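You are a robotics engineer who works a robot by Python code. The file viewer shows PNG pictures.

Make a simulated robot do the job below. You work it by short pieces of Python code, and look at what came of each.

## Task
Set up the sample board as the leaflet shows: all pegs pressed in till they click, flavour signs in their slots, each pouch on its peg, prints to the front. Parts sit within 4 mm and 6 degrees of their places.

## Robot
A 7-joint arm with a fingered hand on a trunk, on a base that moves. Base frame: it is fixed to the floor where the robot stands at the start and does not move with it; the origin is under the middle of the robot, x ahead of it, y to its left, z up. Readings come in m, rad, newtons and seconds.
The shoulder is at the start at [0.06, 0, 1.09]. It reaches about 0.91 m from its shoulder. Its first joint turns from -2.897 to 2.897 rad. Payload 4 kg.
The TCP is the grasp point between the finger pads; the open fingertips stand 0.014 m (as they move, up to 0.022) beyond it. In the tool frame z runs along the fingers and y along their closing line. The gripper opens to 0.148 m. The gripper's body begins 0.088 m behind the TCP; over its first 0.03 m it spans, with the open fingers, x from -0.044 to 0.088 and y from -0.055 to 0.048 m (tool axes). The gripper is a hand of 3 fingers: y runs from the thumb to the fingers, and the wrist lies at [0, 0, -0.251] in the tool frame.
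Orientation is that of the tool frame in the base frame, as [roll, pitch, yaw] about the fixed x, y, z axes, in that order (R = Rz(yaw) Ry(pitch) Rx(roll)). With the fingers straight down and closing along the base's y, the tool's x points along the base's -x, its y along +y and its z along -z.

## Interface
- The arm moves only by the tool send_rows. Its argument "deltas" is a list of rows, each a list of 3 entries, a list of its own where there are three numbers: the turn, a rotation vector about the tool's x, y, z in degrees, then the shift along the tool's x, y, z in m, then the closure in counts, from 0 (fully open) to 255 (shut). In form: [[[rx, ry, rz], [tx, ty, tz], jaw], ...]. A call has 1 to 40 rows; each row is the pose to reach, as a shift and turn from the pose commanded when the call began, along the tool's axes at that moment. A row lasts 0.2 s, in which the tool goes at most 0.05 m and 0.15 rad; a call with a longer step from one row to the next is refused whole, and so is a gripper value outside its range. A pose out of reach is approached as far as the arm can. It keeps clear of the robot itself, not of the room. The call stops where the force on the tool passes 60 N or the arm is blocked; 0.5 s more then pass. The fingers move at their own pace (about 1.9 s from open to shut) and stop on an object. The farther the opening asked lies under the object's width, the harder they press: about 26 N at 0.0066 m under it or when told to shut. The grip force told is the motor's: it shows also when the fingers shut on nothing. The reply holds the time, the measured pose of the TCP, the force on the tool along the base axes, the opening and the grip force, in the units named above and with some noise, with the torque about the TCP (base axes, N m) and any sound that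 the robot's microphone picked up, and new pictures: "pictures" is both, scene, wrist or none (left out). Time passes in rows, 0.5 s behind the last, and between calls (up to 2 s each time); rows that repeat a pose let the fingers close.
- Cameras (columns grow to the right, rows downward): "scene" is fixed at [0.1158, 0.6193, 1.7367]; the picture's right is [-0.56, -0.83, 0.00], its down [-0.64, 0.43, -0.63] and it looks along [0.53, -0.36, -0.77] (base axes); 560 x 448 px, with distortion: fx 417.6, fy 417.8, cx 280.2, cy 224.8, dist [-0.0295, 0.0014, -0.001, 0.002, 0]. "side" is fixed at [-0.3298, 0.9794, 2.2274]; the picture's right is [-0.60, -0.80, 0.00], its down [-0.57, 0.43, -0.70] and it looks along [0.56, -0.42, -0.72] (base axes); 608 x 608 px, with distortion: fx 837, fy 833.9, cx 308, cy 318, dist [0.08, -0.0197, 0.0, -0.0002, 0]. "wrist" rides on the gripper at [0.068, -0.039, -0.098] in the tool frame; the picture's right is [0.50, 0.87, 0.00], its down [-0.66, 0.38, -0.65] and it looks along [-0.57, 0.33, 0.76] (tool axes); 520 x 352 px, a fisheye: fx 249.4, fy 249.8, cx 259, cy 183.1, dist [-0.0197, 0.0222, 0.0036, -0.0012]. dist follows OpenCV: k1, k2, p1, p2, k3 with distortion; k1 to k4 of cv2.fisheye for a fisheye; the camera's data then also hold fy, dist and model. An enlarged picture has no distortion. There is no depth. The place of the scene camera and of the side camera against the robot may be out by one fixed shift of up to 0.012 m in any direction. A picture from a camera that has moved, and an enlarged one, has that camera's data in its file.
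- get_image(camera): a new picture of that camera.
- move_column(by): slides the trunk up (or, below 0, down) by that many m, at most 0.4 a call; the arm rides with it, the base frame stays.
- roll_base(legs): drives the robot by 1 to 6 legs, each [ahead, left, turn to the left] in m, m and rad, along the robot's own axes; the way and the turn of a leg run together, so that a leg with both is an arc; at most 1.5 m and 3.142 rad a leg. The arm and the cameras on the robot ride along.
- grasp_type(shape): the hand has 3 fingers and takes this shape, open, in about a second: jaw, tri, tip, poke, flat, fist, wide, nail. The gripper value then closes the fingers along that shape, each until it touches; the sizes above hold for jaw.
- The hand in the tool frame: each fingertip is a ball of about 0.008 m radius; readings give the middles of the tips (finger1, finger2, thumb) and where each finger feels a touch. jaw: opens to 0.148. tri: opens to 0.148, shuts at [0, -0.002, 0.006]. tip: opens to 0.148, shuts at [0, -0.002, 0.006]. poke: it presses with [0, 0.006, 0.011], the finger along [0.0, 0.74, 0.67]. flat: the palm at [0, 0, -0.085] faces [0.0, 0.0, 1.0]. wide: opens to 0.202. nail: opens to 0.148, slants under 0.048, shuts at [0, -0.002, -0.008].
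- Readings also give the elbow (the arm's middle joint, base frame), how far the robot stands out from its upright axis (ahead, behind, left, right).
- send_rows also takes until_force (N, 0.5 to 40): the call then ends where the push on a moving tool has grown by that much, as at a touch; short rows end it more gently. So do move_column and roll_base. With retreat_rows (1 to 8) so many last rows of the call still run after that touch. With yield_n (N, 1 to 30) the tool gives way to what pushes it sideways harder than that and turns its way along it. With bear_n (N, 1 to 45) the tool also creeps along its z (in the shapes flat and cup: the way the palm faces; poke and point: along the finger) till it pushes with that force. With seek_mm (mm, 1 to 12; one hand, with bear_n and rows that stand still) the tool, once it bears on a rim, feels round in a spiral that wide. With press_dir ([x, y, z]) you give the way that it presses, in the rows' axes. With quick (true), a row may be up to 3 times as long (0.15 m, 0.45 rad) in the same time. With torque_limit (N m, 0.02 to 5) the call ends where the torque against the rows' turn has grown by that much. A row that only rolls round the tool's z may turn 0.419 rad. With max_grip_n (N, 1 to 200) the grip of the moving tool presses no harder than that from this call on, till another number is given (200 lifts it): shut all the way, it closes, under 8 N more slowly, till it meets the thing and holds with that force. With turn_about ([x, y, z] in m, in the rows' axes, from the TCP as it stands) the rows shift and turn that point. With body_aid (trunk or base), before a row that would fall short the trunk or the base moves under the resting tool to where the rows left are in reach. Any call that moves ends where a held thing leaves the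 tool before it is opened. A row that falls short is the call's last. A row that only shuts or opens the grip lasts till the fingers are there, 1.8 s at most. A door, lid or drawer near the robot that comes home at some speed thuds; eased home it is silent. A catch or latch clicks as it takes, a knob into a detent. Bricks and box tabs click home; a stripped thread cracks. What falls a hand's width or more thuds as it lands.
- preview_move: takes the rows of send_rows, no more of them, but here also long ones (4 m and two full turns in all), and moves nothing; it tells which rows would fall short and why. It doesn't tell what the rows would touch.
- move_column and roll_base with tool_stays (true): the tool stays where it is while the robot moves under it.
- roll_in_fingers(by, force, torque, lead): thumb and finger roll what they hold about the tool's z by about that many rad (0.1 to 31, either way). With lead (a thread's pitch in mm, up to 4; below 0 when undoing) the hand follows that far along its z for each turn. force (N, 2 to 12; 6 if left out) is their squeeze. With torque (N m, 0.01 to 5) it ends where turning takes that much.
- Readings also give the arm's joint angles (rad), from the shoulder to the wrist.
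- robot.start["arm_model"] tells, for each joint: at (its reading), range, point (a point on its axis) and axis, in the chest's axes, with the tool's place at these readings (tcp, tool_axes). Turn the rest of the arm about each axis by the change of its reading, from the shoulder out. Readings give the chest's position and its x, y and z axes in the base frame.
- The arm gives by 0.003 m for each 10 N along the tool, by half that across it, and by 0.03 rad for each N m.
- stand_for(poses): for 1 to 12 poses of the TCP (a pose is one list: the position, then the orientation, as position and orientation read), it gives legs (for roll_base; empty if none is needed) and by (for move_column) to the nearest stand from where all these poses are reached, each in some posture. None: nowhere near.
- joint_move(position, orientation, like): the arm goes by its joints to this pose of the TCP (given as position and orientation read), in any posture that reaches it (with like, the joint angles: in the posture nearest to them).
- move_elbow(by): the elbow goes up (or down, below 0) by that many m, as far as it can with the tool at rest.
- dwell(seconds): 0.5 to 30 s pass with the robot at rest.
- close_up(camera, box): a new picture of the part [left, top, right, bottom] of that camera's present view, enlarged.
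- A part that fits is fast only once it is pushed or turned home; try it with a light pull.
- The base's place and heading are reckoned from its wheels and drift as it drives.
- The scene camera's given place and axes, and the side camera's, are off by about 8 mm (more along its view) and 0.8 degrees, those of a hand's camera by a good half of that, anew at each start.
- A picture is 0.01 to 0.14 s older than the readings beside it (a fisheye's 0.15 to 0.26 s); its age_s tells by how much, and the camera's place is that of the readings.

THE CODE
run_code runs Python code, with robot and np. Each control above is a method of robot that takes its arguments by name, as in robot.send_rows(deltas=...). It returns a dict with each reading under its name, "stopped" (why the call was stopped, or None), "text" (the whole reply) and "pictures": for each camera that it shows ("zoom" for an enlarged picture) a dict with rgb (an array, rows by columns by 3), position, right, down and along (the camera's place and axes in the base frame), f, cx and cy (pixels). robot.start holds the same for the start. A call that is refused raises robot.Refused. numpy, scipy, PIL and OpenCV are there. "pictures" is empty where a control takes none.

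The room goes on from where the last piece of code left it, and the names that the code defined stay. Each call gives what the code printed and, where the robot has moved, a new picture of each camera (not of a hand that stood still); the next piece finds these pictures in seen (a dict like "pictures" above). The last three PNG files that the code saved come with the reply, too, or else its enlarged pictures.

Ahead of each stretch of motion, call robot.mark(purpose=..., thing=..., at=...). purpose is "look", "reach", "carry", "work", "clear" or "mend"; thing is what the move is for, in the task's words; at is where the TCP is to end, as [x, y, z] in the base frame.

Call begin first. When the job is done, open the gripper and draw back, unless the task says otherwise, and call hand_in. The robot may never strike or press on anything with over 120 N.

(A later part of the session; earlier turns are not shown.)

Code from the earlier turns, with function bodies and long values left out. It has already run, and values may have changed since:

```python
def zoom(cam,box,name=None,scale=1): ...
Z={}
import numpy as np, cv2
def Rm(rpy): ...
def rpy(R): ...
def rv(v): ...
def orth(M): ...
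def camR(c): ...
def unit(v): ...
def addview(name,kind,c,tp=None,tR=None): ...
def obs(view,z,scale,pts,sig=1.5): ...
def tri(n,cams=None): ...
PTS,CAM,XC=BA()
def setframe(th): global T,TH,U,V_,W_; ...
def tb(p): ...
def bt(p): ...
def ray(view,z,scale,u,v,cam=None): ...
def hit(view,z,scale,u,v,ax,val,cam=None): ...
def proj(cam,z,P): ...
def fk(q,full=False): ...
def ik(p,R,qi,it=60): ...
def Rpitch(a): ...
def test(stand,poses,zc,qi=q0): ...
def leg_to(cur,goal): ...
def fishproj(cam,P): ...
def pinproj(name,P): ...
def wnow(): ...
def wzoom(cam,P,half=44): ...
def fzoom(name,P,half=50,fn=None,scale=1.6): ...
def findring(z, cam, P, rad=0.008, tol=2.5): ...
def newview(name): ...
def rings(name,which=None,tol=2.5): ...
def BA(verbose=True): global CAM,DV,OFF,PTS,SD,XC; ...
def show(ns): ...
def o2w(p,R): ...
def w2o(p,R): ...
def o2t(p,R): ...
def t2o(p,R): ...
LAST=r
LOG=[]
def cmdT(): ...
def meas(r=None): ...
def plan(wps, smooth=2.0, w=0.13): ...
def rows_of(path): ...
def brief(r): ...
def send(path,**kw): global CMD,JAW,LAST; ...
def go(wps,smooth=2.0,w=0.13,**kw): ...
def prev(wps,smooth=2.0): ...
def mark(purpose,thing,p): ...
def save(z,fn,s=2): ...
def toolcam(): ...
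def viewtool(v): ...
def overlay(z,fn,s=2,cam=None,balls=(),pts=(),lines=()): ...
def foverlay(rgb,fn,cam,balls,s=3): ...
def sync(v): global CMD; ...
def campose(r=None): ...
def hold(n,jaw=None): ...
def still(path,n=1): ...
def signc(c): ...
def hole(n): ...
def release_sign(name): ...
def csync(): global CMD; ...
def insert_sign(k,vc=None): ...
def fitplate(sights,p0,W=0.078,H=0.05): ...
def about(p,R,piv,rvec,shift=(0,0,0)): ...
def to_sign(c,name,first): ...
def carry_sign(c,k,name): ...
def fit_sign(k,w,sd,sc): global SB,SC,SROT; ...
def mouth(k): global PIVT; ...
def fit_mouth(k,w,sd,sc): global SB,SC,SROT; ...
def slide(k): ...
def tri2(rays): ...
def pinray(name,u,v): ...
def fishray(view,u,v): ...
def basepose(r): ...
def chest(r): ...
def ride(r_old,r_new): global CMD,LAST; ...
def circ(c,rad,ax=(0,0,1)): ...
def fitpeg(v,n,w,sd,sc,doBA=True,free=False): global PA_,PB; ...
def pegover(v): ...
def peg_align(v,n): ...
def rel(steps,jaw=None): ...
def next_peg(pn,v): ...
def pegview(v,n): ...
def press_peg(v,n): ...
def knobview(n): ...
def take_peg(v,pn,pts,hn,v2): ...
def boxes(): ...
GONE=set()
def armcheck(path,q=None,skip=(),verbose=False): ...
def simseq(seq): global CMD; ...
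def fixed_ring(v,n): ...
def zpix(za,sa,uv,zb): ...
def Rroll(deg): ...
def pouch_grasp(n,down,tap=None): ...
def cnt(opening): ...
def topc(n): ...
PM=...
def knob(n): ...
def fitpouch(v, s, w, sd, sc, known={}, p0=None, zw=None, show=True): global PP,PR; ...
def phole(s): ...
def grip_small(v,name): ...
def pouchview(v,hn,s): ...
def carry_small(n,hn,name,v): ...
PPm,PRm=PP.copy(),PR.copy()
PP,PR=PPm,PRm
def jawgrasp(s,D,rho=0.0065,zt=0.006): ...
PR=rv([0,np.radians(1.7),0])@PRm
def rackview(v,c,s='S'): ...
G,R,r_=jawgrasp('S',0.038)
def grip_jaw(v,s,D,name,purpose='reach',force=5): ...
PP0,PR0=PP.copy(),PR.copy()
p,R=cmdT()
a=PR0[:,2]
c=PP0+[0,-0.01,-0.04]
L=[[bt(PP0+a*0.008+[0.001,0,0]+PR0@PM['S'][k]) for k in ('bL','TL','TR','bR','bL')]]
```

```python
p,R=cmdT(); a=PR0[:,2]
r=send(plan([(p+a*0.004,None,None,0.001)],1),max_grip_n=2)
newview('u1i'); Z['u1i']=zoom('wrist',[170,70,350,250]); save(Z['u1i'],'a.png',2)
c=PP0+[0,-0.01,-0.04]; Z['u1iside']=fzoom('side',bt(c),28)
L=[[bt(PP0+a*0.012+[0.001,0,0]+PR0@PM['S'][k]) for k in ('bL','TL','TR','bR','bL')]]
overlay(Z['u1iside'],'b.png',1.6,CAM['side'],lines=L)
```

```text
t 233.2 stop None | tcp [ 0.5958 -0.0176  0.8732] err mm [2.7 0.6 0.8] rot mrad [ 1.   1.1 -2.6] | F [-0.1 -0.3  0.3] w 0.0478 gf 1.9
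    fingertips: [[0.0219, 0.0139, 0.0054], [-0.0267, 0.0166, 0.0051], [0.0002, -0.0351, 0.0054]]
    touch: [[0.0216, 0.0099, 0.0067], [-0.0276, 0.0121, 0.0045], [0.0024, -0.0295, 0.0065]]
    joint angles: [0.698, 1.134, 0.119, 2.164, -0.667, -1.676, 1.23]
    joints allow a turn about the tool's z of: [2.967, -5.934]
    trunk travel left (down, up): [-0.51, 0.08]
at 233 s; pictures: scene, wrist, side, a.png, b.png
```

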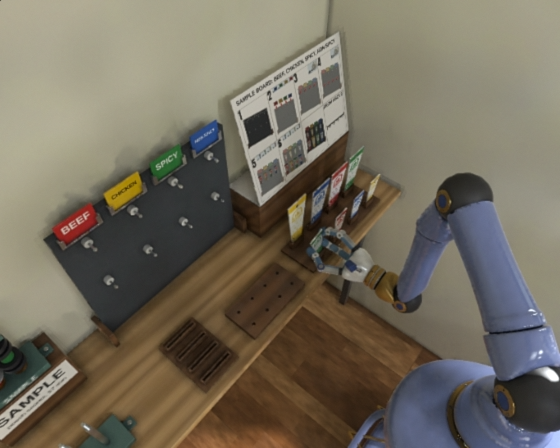

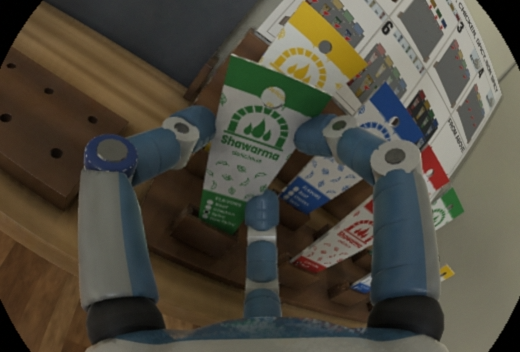

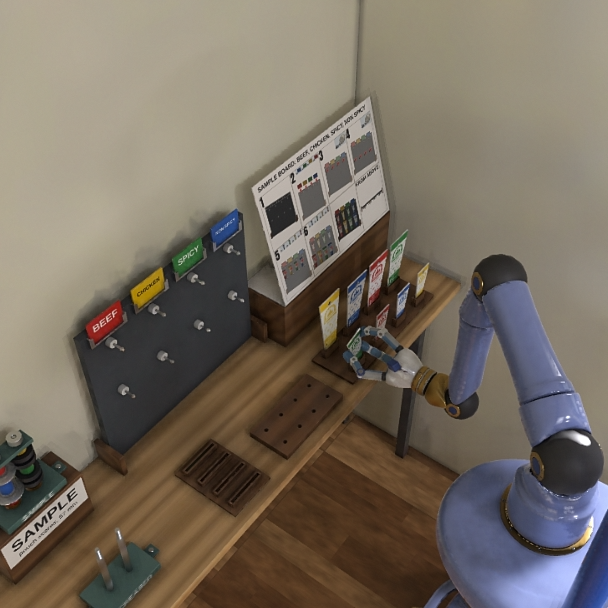

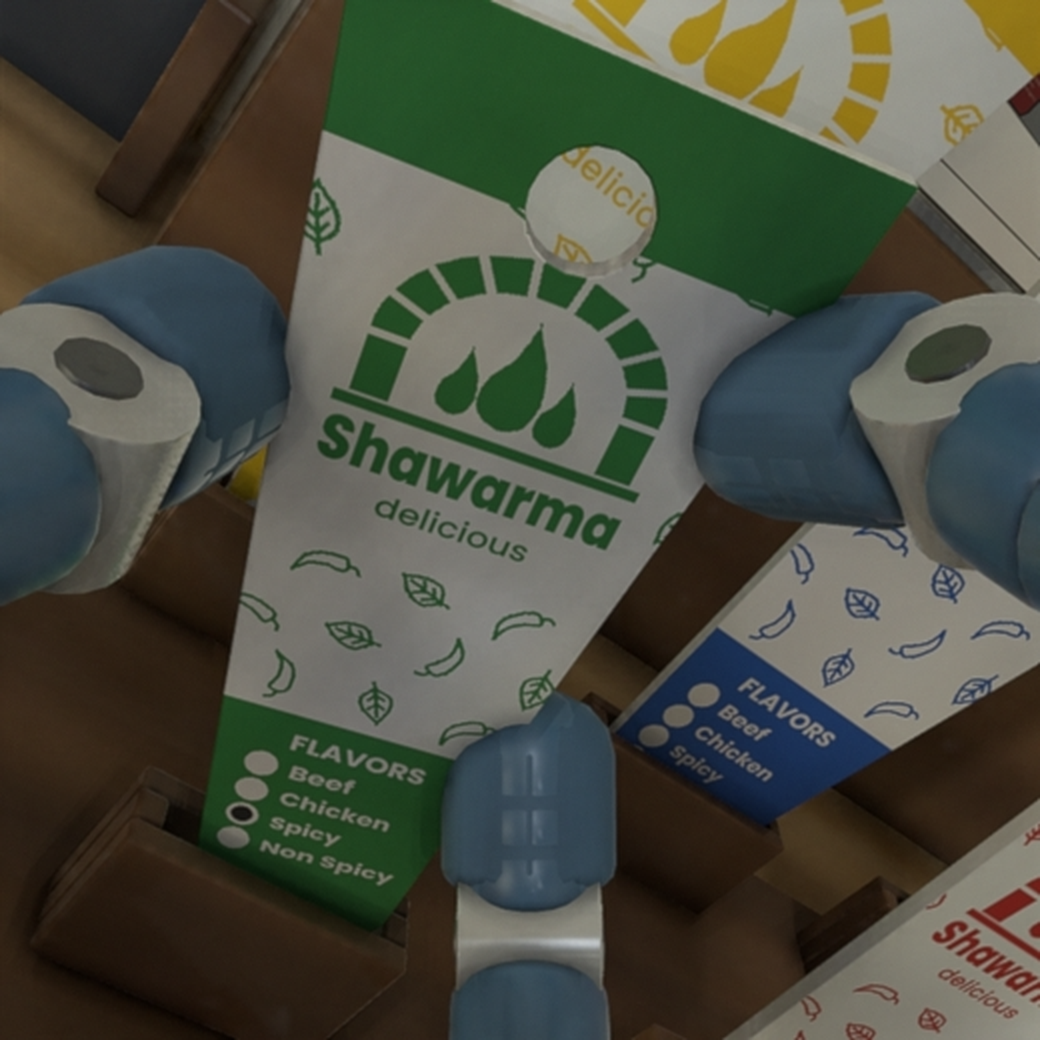

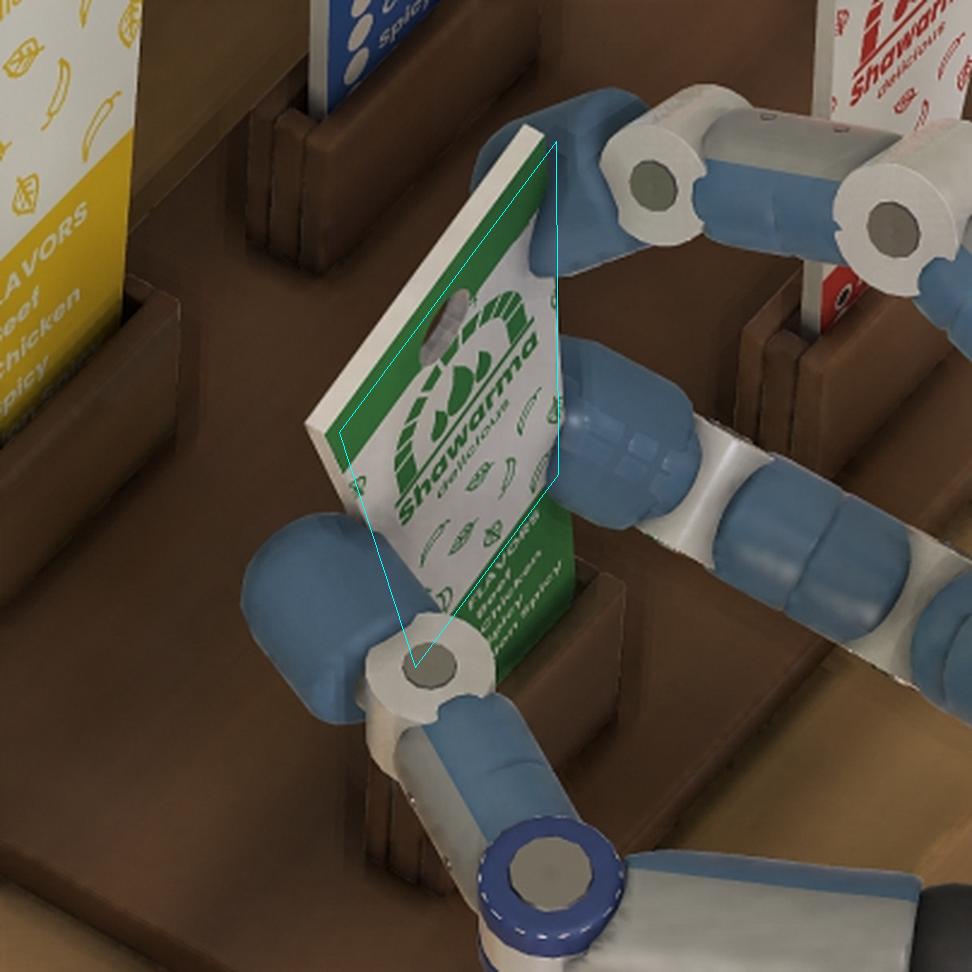

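```python
def inhand(v,s):
    p,R=viewtool(v); n=R.T@PR[:,0]; c=R.T@(PP+PR@[0.0015,0,0]-p)
    out=[]
    for t in LAST['fingertips']:
        z=c[2]-((t[0]-c[0])*n[0]+(t[1]-c[1])*n[1])/n[2]; out.append(round(z*1000,1))
    print('mid-plane z at the tips (mm)',out,'tips z',[round(t[2]*1000,1) for t in LAST['fingertips']],'top in tool',np.round(c*1000,1),'roll in tool',np.round(np.degrees(np.arctan2(*(R.T@PR[:,2])[1::-1])),1))
fitpouch('u1g','S',dict(TR=(907,220),aL=(326,142),aR=(770,336),bL=(205,694),h=(588,231)),dict(TL=(344,483),TR=(559,189),aL=(363,525),h=(461,380)),dict(TL=(404,419),TR=(581,190),h=(495,333)),p0=PP0,show=False); inhand('u1g','S')
fitpouch('u1h','S',dict(TR=(915,205),aL=(322,135),bL=(216,697),h=(589,220)),dict(TL=(330,448),TR=(555,157),aL=(349,489),h=(453,347)),dict(TL=(393,396),TR=(580,167),h=(491,312)),p0=PP0,show=False); inhand('u1h','S')
fitpouch('u1i','S',dict(TR=(915,187),aL=(323,129),bL=(222,694),h=(592,211)),dict(TL=(324,433),TR=(544,135),aL=(343,474),h=(447,327)),{},p0=PP0); inhand('u1i','S')
```

```text
res {'wTR': 10.6, 'waL': 1.1, 'waR': 17.0, 'wbL': 3.2, 'wh': 3.9, 'sdTL': 1.5, 'sdTR': 0.6, 'sdaL': 0.7, 'sdh': 0.4, 'scTL': 1.1, 'scTR': 1.6, 'sch': 0.5}
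top [ 0.5955 -0.001   0.8992] +- [0.43 0.68 0.93] roll,pitch,yaw deg [-15.42  -1.53   1.  ] cam shift [-3.7 -1.1 -0.6  0.4 -0.7 -0.9]
hole middle in tool [ 28.3 -11.7   8.2] normal in tool deg [-1.48 -0.86]
mid-plane z at the tips (mm) [np.float64(8.4), np.float64(7.2), np.float64(7.1)] tips z [5.4, 5.1, 5.4] top in tool [ 40.1 -13.    8.5] roll in tool -6.2
res {'wTR': 1.5, 'waL': 0.8, 'wbL': 0.9, 'wh': 1.4, 'sdTL': 0.6, 'sdTR': 0.8, 'sdaL': 0.7, 'sdh': 0.8, 'scTL': 1.3, 'scTR': 0.4, 'sch': 0.9}
top [0.5947 0.0028 0.9091] +- [0.43 0.69 0.93] roll,pitch,yaw deg [-16.97  -2.52  -1.4 ] cam shift [-0.8 -0.2 -0.7  0.2  0.3  0.4]
hole middle in tool [ 30.3 -12.3   4.7] normal in tool deg [-0.36  1.67]
mid-plane z at the tips (mm) [np.float64(3.9), np.float64(3.5), np.float64(5.2)] tips z [5.4, 5.1, 5.4] top in tool [ 42.1 -13.9   4.8] roll in tool -7.9
res {'wTR': 0.7, 'waL': 0.6, 'wbL': 0.3, 'wh': 0.8, 'sdTL': 0.3, 'sdTR': 0.5, 'sdaL': 0.3, 'sdh': 1.2}
top [0.5952 0.0043 0.9135] +- [0.55 0.86 1.11] roll,pitch,yaw deg [-17.74  -2.2   -0.49] cam shift [-1.8 -1.5 -0.2 -0.1  0.1  0.1]
hole middle in tool [ 30.9 -12.5   5.5] normal in tool deg [-0.7  0.8]
mid-plane z at the tips (mm) [np.float64(5.0), np.float64(4.3), np.float64(5.4)] tips z [5.4, 5.1, 5.4] top in tool [ 42.7 -14.3   5.6] roll in tool -8.5
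at 233 s; pictures: a.png
```

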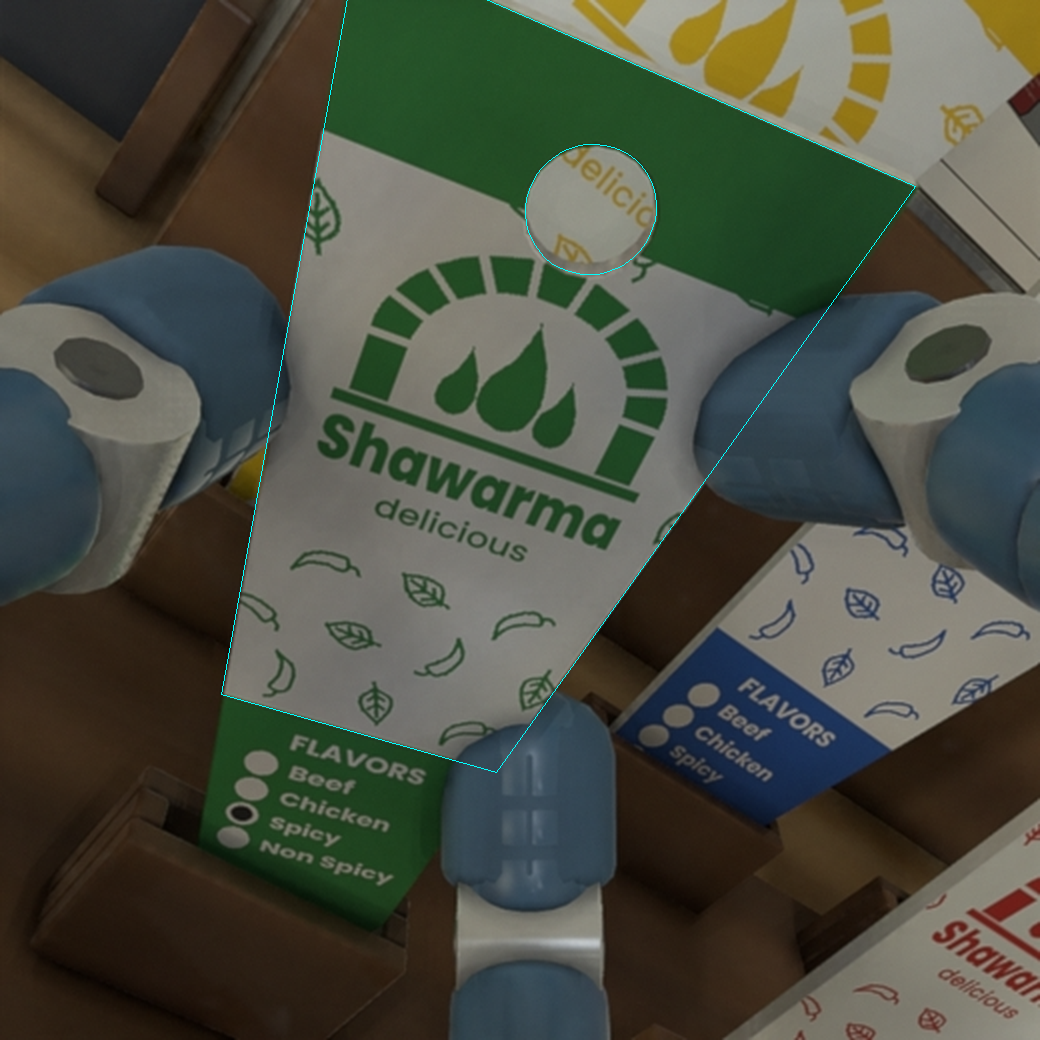

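```python
r=robot.dwell(seconds=2); LAST=r; LOG.append(r); brief(r)
newview('u1j'); Z['u1j']=zoom('wrist',[170,70,350,250]); save(Z['u1j'],'a.png',2)
c=PP0+[0,-0.01,-0.04]; Z['u1jside']=fzoom('side',bt(c),28)
L=[[bt(PP+PR@PM['S'][k]) for k in ('bL','TL','TR','bR','bL')]]
overlay(Z['u1jside'],'b.png',1.6,CAM['side'],lines=L)
```

```text
t 235.2 stop None | tcp [ 0.5958 -0.0176  0.8732] err mm [2.7 0.6 0.8] rot mrad [ 1.   1.1 -2.6] | F [ 0.1 -0.2  0.7] w 0.0489 gf 2.0
    mean force: [0.06, -0.06, -0.02]
    fingertips: [[0.0218, 0.0138, 0.0049], [-0.0267, 0.0166, 0.0051], [0.0002, -0.0351, 0.0054]]
    touch: [[0.0209, 0.0105, 0.0057], [-0.0285, 0.0122, 0.0047], [0.0017, -0.0291, 0.0059]]
    joint angles: [0.698, 1.134, 0.119, 2.164, -0.667, -1.676, 1.23]
    trunk travel left (down, up): [-0.51, 0.08]
at 235 s; pictures: scene, wrist, side, a.png, b.png
```

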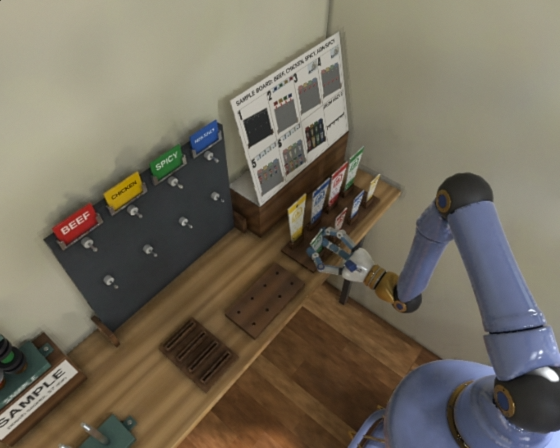

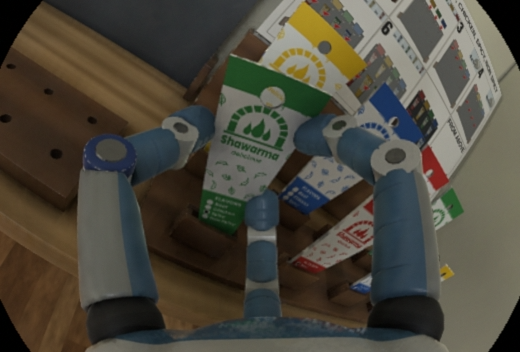

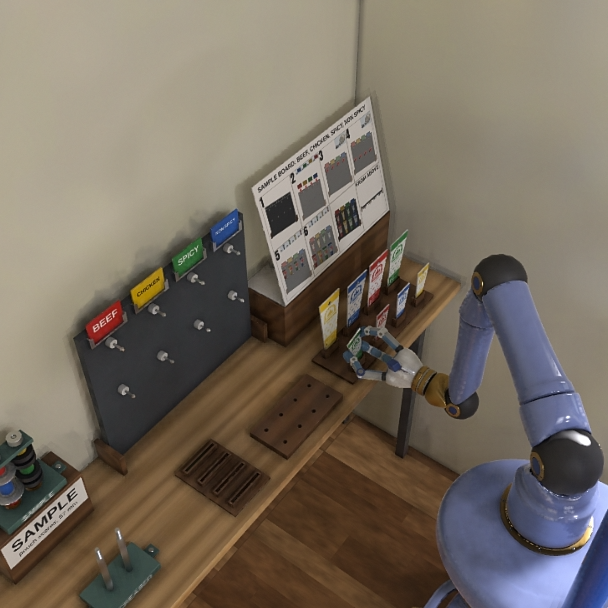

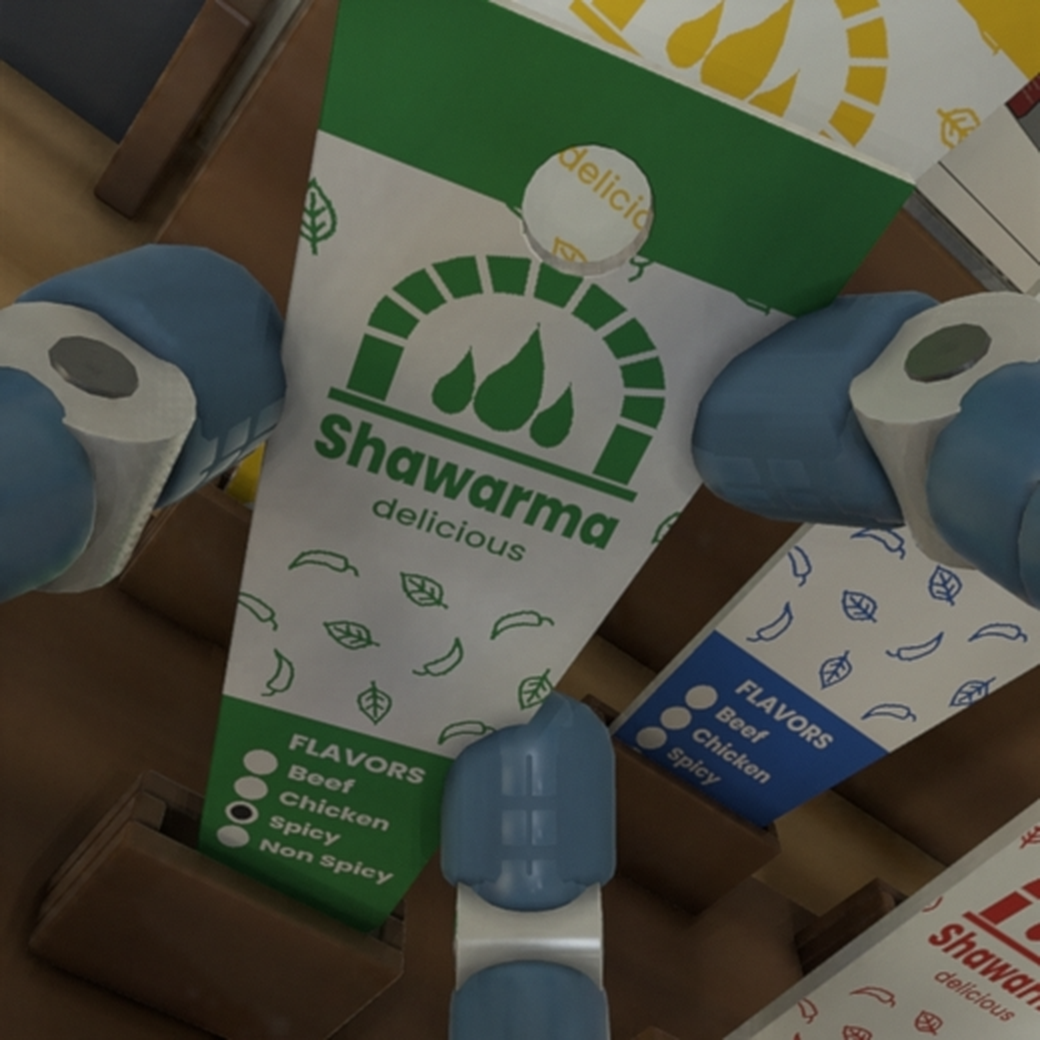

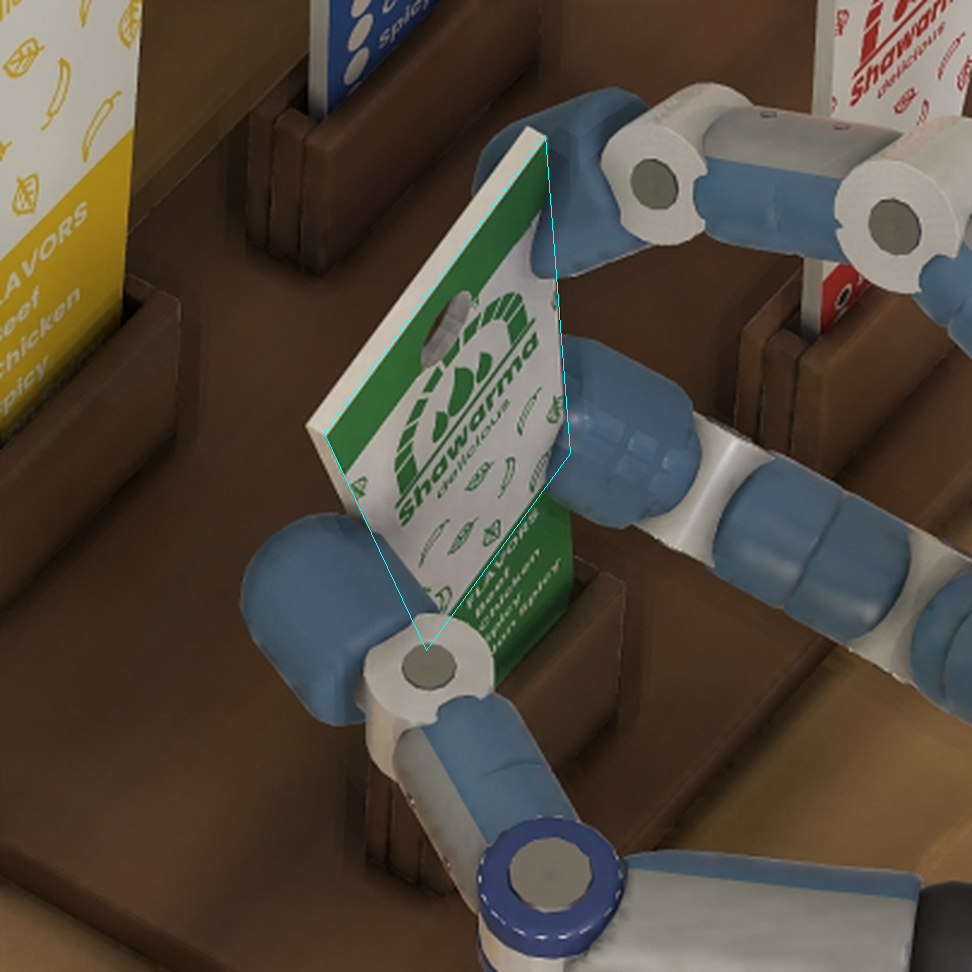

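```python
def sethand(v,s):
    global HP,HRm
    p,R=viewtool(v); HP=R.T@(phole(s)-p); HRm=R.T@PR
def toolfor(ph,Rp=np.eye(3)):
    R=Rp@HRm.T; return ph-R@HP,R
def pouchview(v,hn,s):
    cam=newview(v)
    Z[v]=zoom('wrist',[160,45,360,245] if s=='S' else [150,0,400,250]); save(Z[v],'a.png',2)
    c=bt(hole(hn)+[-0.04,0,-0.02]); Z[v+'side']=fzoom('side',c,32 if s=='S' else 38,'b.png'); Z[v+'scene']=fzoom('scene',c,32 if s=='S' else 36,'c.png',1.8)
    return cam
def carry_pouch(n,hn,name,v,lift,vias):
    p,R=cmdT(); a=PR[:,2]; h=hole(hn); H,RH=toolfor(h+[-0.049,0,0])
    GONE.add(n)
    wps=[(p+a*lift,None,None,0.006),(p+a*(lift+0.02),None,None,0.016)]+[(np.array(q,float),RH,None,0.034) for q in vias]
    wps+=[(H+[-0.035,0,0],RH,None,0.038),(H+[-0.007,0,0],None,None,0.018),(H,None,None,0.006)]
    path=still(plan(wps,2.5)); t=robot.preview_move(deltas=rows_of(path)[:40])['text']; armcheck(path,skip=('table',))
    if 'every row is in reach' not in t or len(path)>40: print(len(path),t); return
    mark('carry',name,toolfor(h+[-0.021,0,-0.003])[0])
    r=send(path); pouchview(v,hn,n[0]); return r
sethand('u1i','S'); print(HP)
r=carry_pouch('Sg','ht2','small green pouch','v1',0.014,[(0.612,0.06,0.97)])
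```

```text
[ 0.0309 -0.0125  0.0055]
ik err 0.0002 q end [ 0.32  0.81  0.57  1.79  0.08 -0.99  1.27] closest [('Sr', np.float64(0.024)), ('Ly', np.float64(0.059)), ('Lb', np.float64(0.073)), ('Sb', np.float64(0.104))]
t 239.3 stop None | tcp [0.8033 0.1984 1.0682] err mm [ 1.3 -0.7  0.8] rot mrad [ 3.1  2.8 -4.7] | F [0.3 0.  1.1] w 0.0491 gf 2.2
    fingertips: [[0.0218, 0.0138, 0.0049], [-0.0285, 0.0153, 0.0051], [0.0002, -0.0351, 0.0054]]
    touch: [[0.0222, 0.0095, 0.0046], [-0.0281, 0.0117, 0.0061], [0.0019, -0.0292, 0.0066]]
    joint angles: [0.316, 0.805, 0.569, 1.791, 0.094, -0.986, 1.271]
    joints allow a turn about the tool's z of: [3.316, -6.283]
    trunk travel left (down, up): [-0.51, 0.08]
at 239 s; pictures: scene, wrist, side, a.png, b.png, c.png
```

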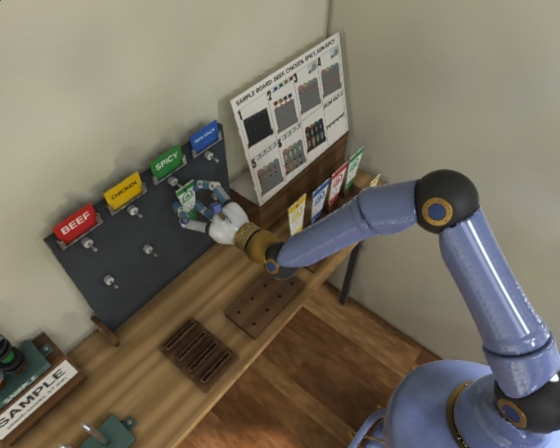

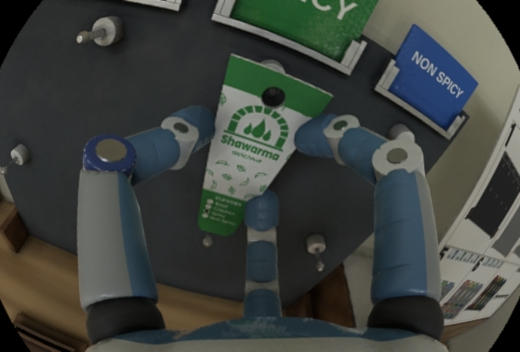

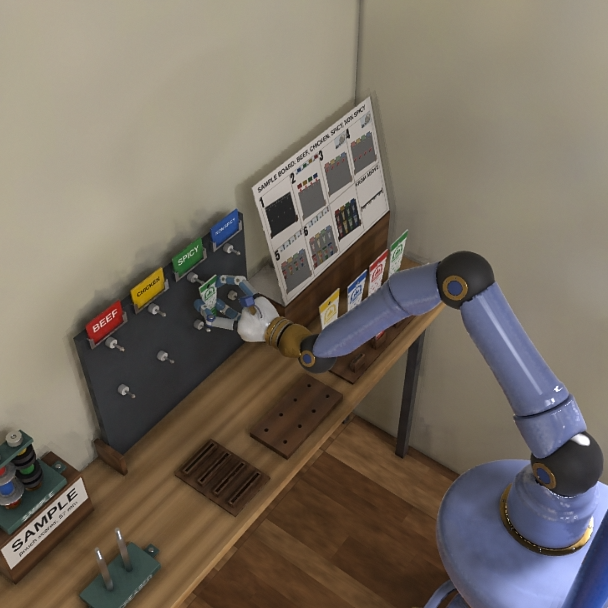

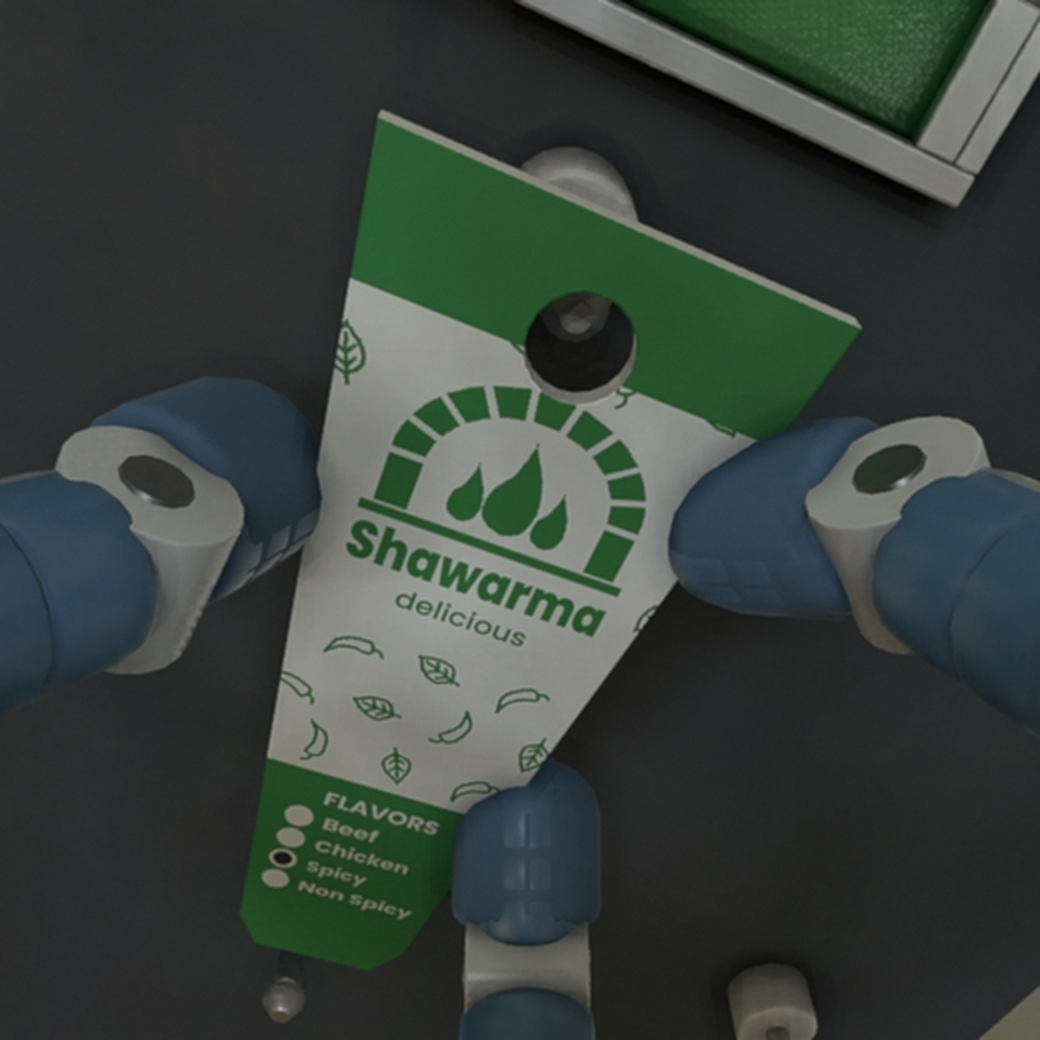

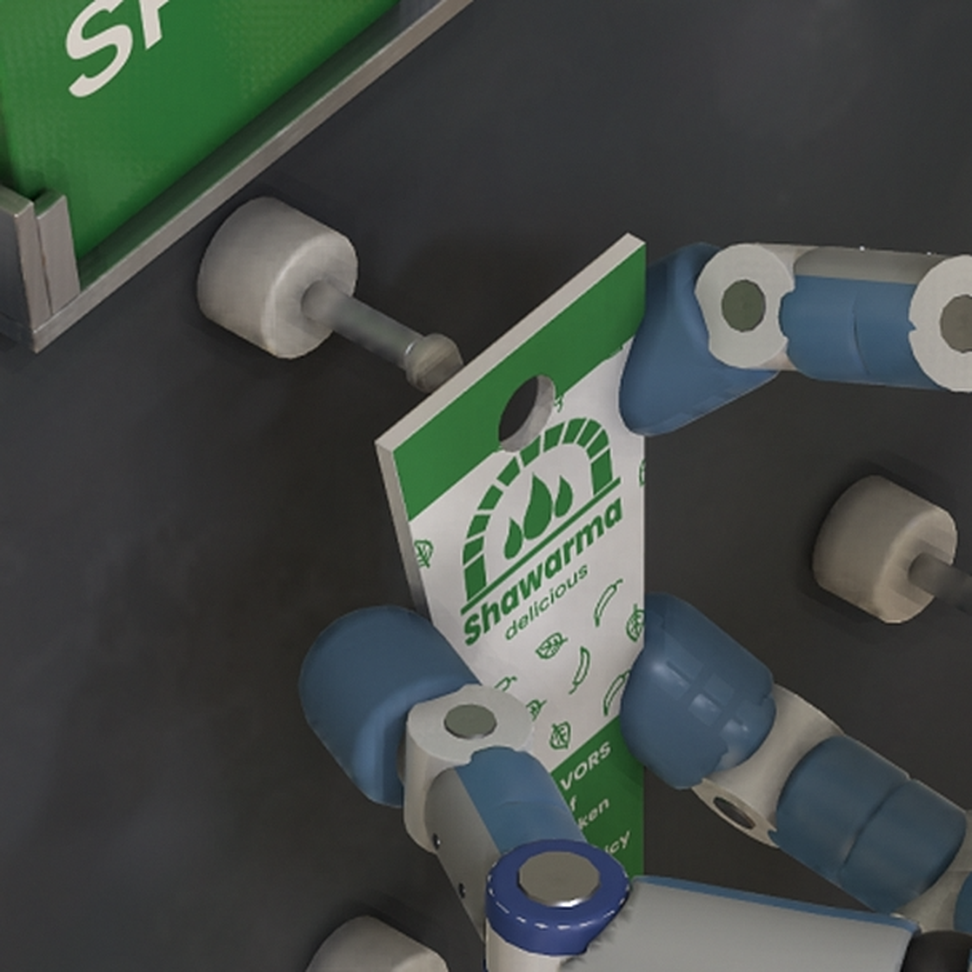

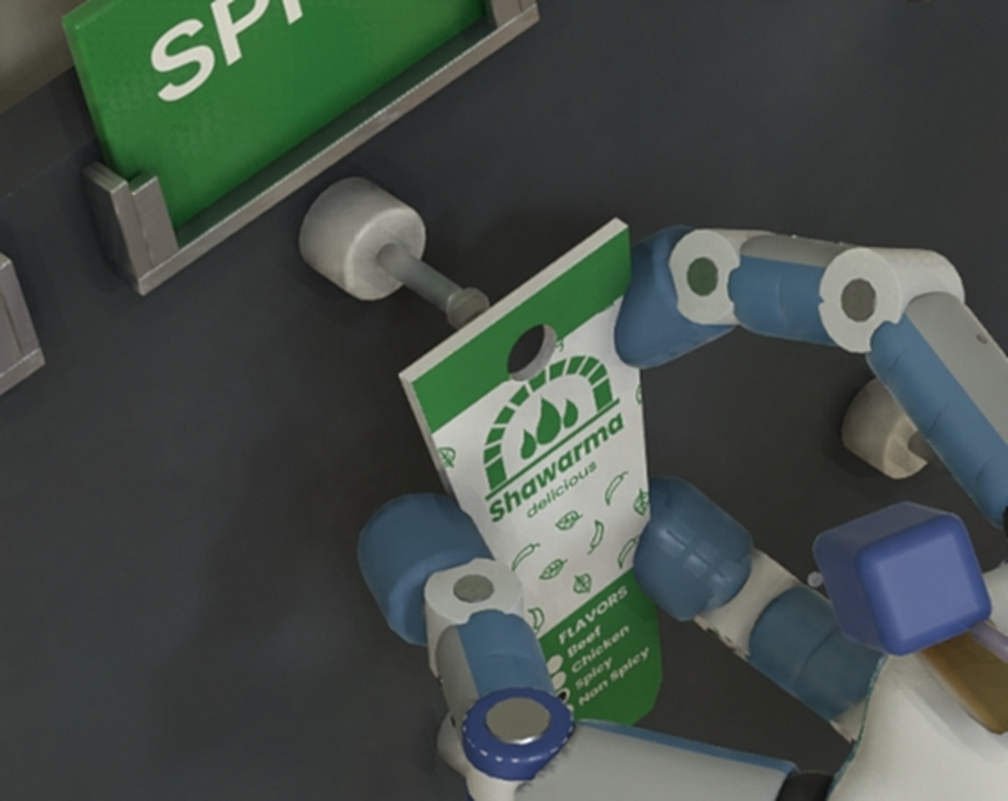

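```python
def ktip(n): return hole(n)+[-0.037,0,0]
def boardfit(v,s,hn,w,sd,sc,kn):
    known={k:((ktip(k[1:]) if k[0]=='t' else knob(k[1:])),(Z[v],2,*uv)) for k,uv in kn.items()}
    fitpouch(v,s,w,sd,sc,known,p0=hole(hn)+[-0.05,0,0.012]); inhand(v,s)
    print('hole from peg foot mm',np.round((phole(s)-hole(hn))*1000,2))
boardfit('v1','S','ht2',dict(TL=(379,118),TR=(861,329),aL=(349,277),bL=(267,759),h=(580,348)),dict(TL=(392,451),TR=(645,243),aL=(409,520),h=(527,413)),dict(TL=(412,382),TR=(628,226),aL=(431,432),h=(532,352)),dict(tht2=(577,319),khb2=(283,998)))
```

```text
res {'wTL': 0.3, 'wTR': 1.1, 'waL': 1.4, 'wbL': 0.8, 'wh': 0.7, 'sdTL': 0.7, 'sdTR': 0.9, 'sdaL': 0.7, 'sdh': 0.7, 'scTL': 1.1, 'scTR': 0.2, 'scaL': 1.6, 'sch': 0.2, 'tht2': 0.8, 'khb2': 0.8}
top [0.8061 0.2074 1.1131] +- [0.28 0.22 0.33] roll,pitch,yaw deg [-0.05 -0.66 -0.7 ] cam shift [-0.9 -0.1 -1.1 -0.2  0.9  0.4]
hole middle in tool [ 31.2 -12.7   4.5] normal in tool deg [0.16 1.17]
mid-plane z at the tips (mm) [np.float64(3.9), np.float64(4.1), np.float64(5.0)] tips z [4.9, 5.1, 5.4] top in tool [ 43.  -14.5   4.5] roll in tool -8.7
hole from peg foot mm [-48.2    0.46   1.28]
at 239 s; pictures: a.png
```

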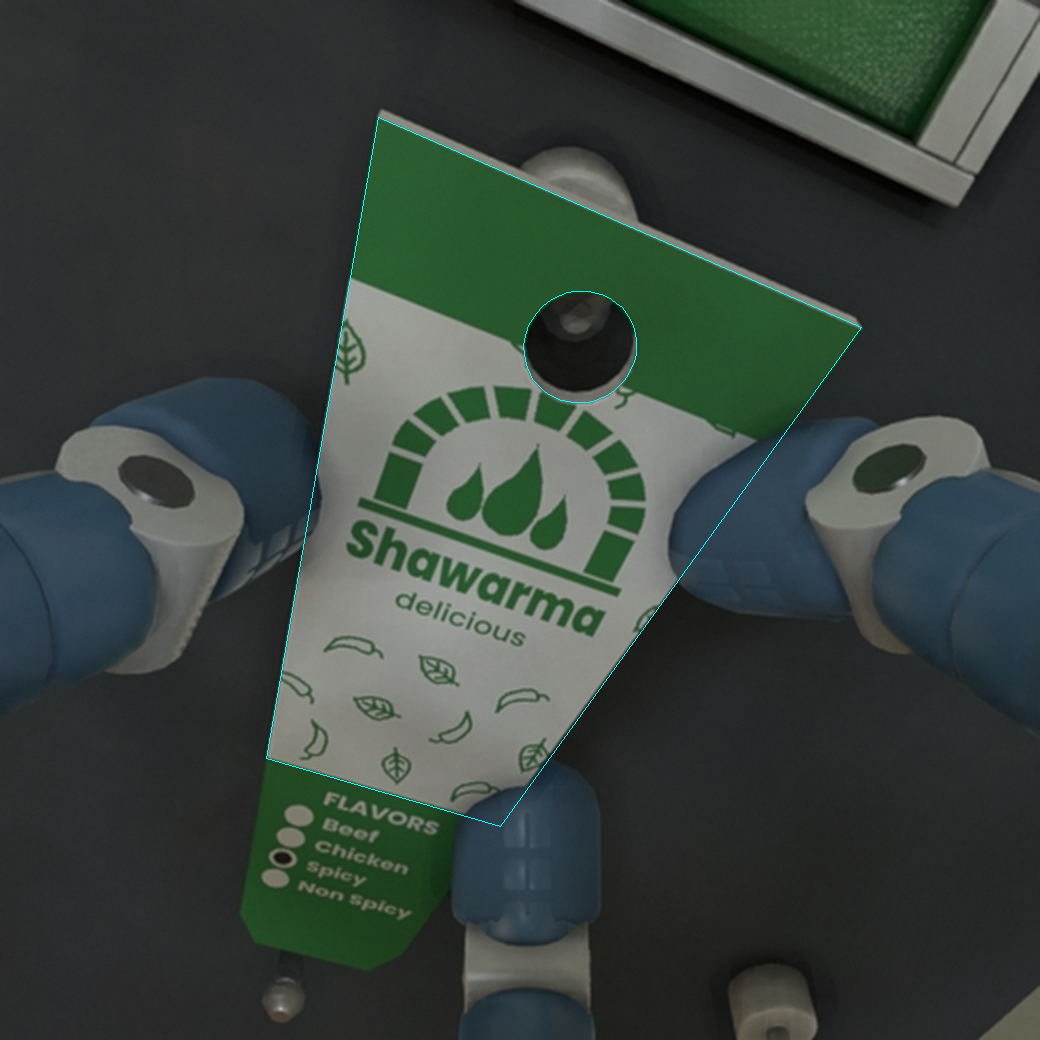

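```python
def thread(v,s,hn,name,v2):
    sync(v); sethand(v,s); h=hole(hn)
    off=phole(s)-h
    if np.abs(off[1:]).max()>0.006 or off[0]>-0.042: print('odd',off); return
    at=lambda d,dz=0: toolfor(h+[-d,0,dz])
    mark('carry',name,at(0.021,-0.0026)[0])
    r=send(still(plan([(*at(0.0425),None,0.003),(*at(0.027),None,0.004),(*at(0.0215,-0.0012),None,0.003),(*at(0.021,-0.0026),None,0.0015)],1,w=0.02)),until_force=4)
    pouchview(v2,hn,s); return r
r=thread('v1','S','ht2','small green pouch','v1b')
```

```text
sync [1.7 0.4 1. ] [ 2.6  2.3 -3.7]
t 241.7 stop None | tcp [0.8319 0.1994 1.0652] err mm [1.2 0.4 0.7] rot mrad [0.8 1.6 3.7] | F [-0.4 -0.1  0. ] w 0.0491 gf 2.0
    fingertips: [[0.0218, 0.0138, 0.0049], [-0.0285, 0.0153, 0.0051], [0.0002, -0.0351, 0.0054]]
    touch: [[0.022, 0.0091, 0.0054], [-0.0285, 0.0117, 0.0063], [0.0024, -0.0292, 0.0061]]
    joint angles: [0.304, 0.857, 0.56, 1.67, 0.07, -0.899, 1.267]
    joints allow a turn about the tool's z of: [3.491, -6.283]
    trunk travel left (down, up): [-0.51, 0.08]
at 242 s; pictures: scene, wrist, side, a.png, b.png, c.png
```

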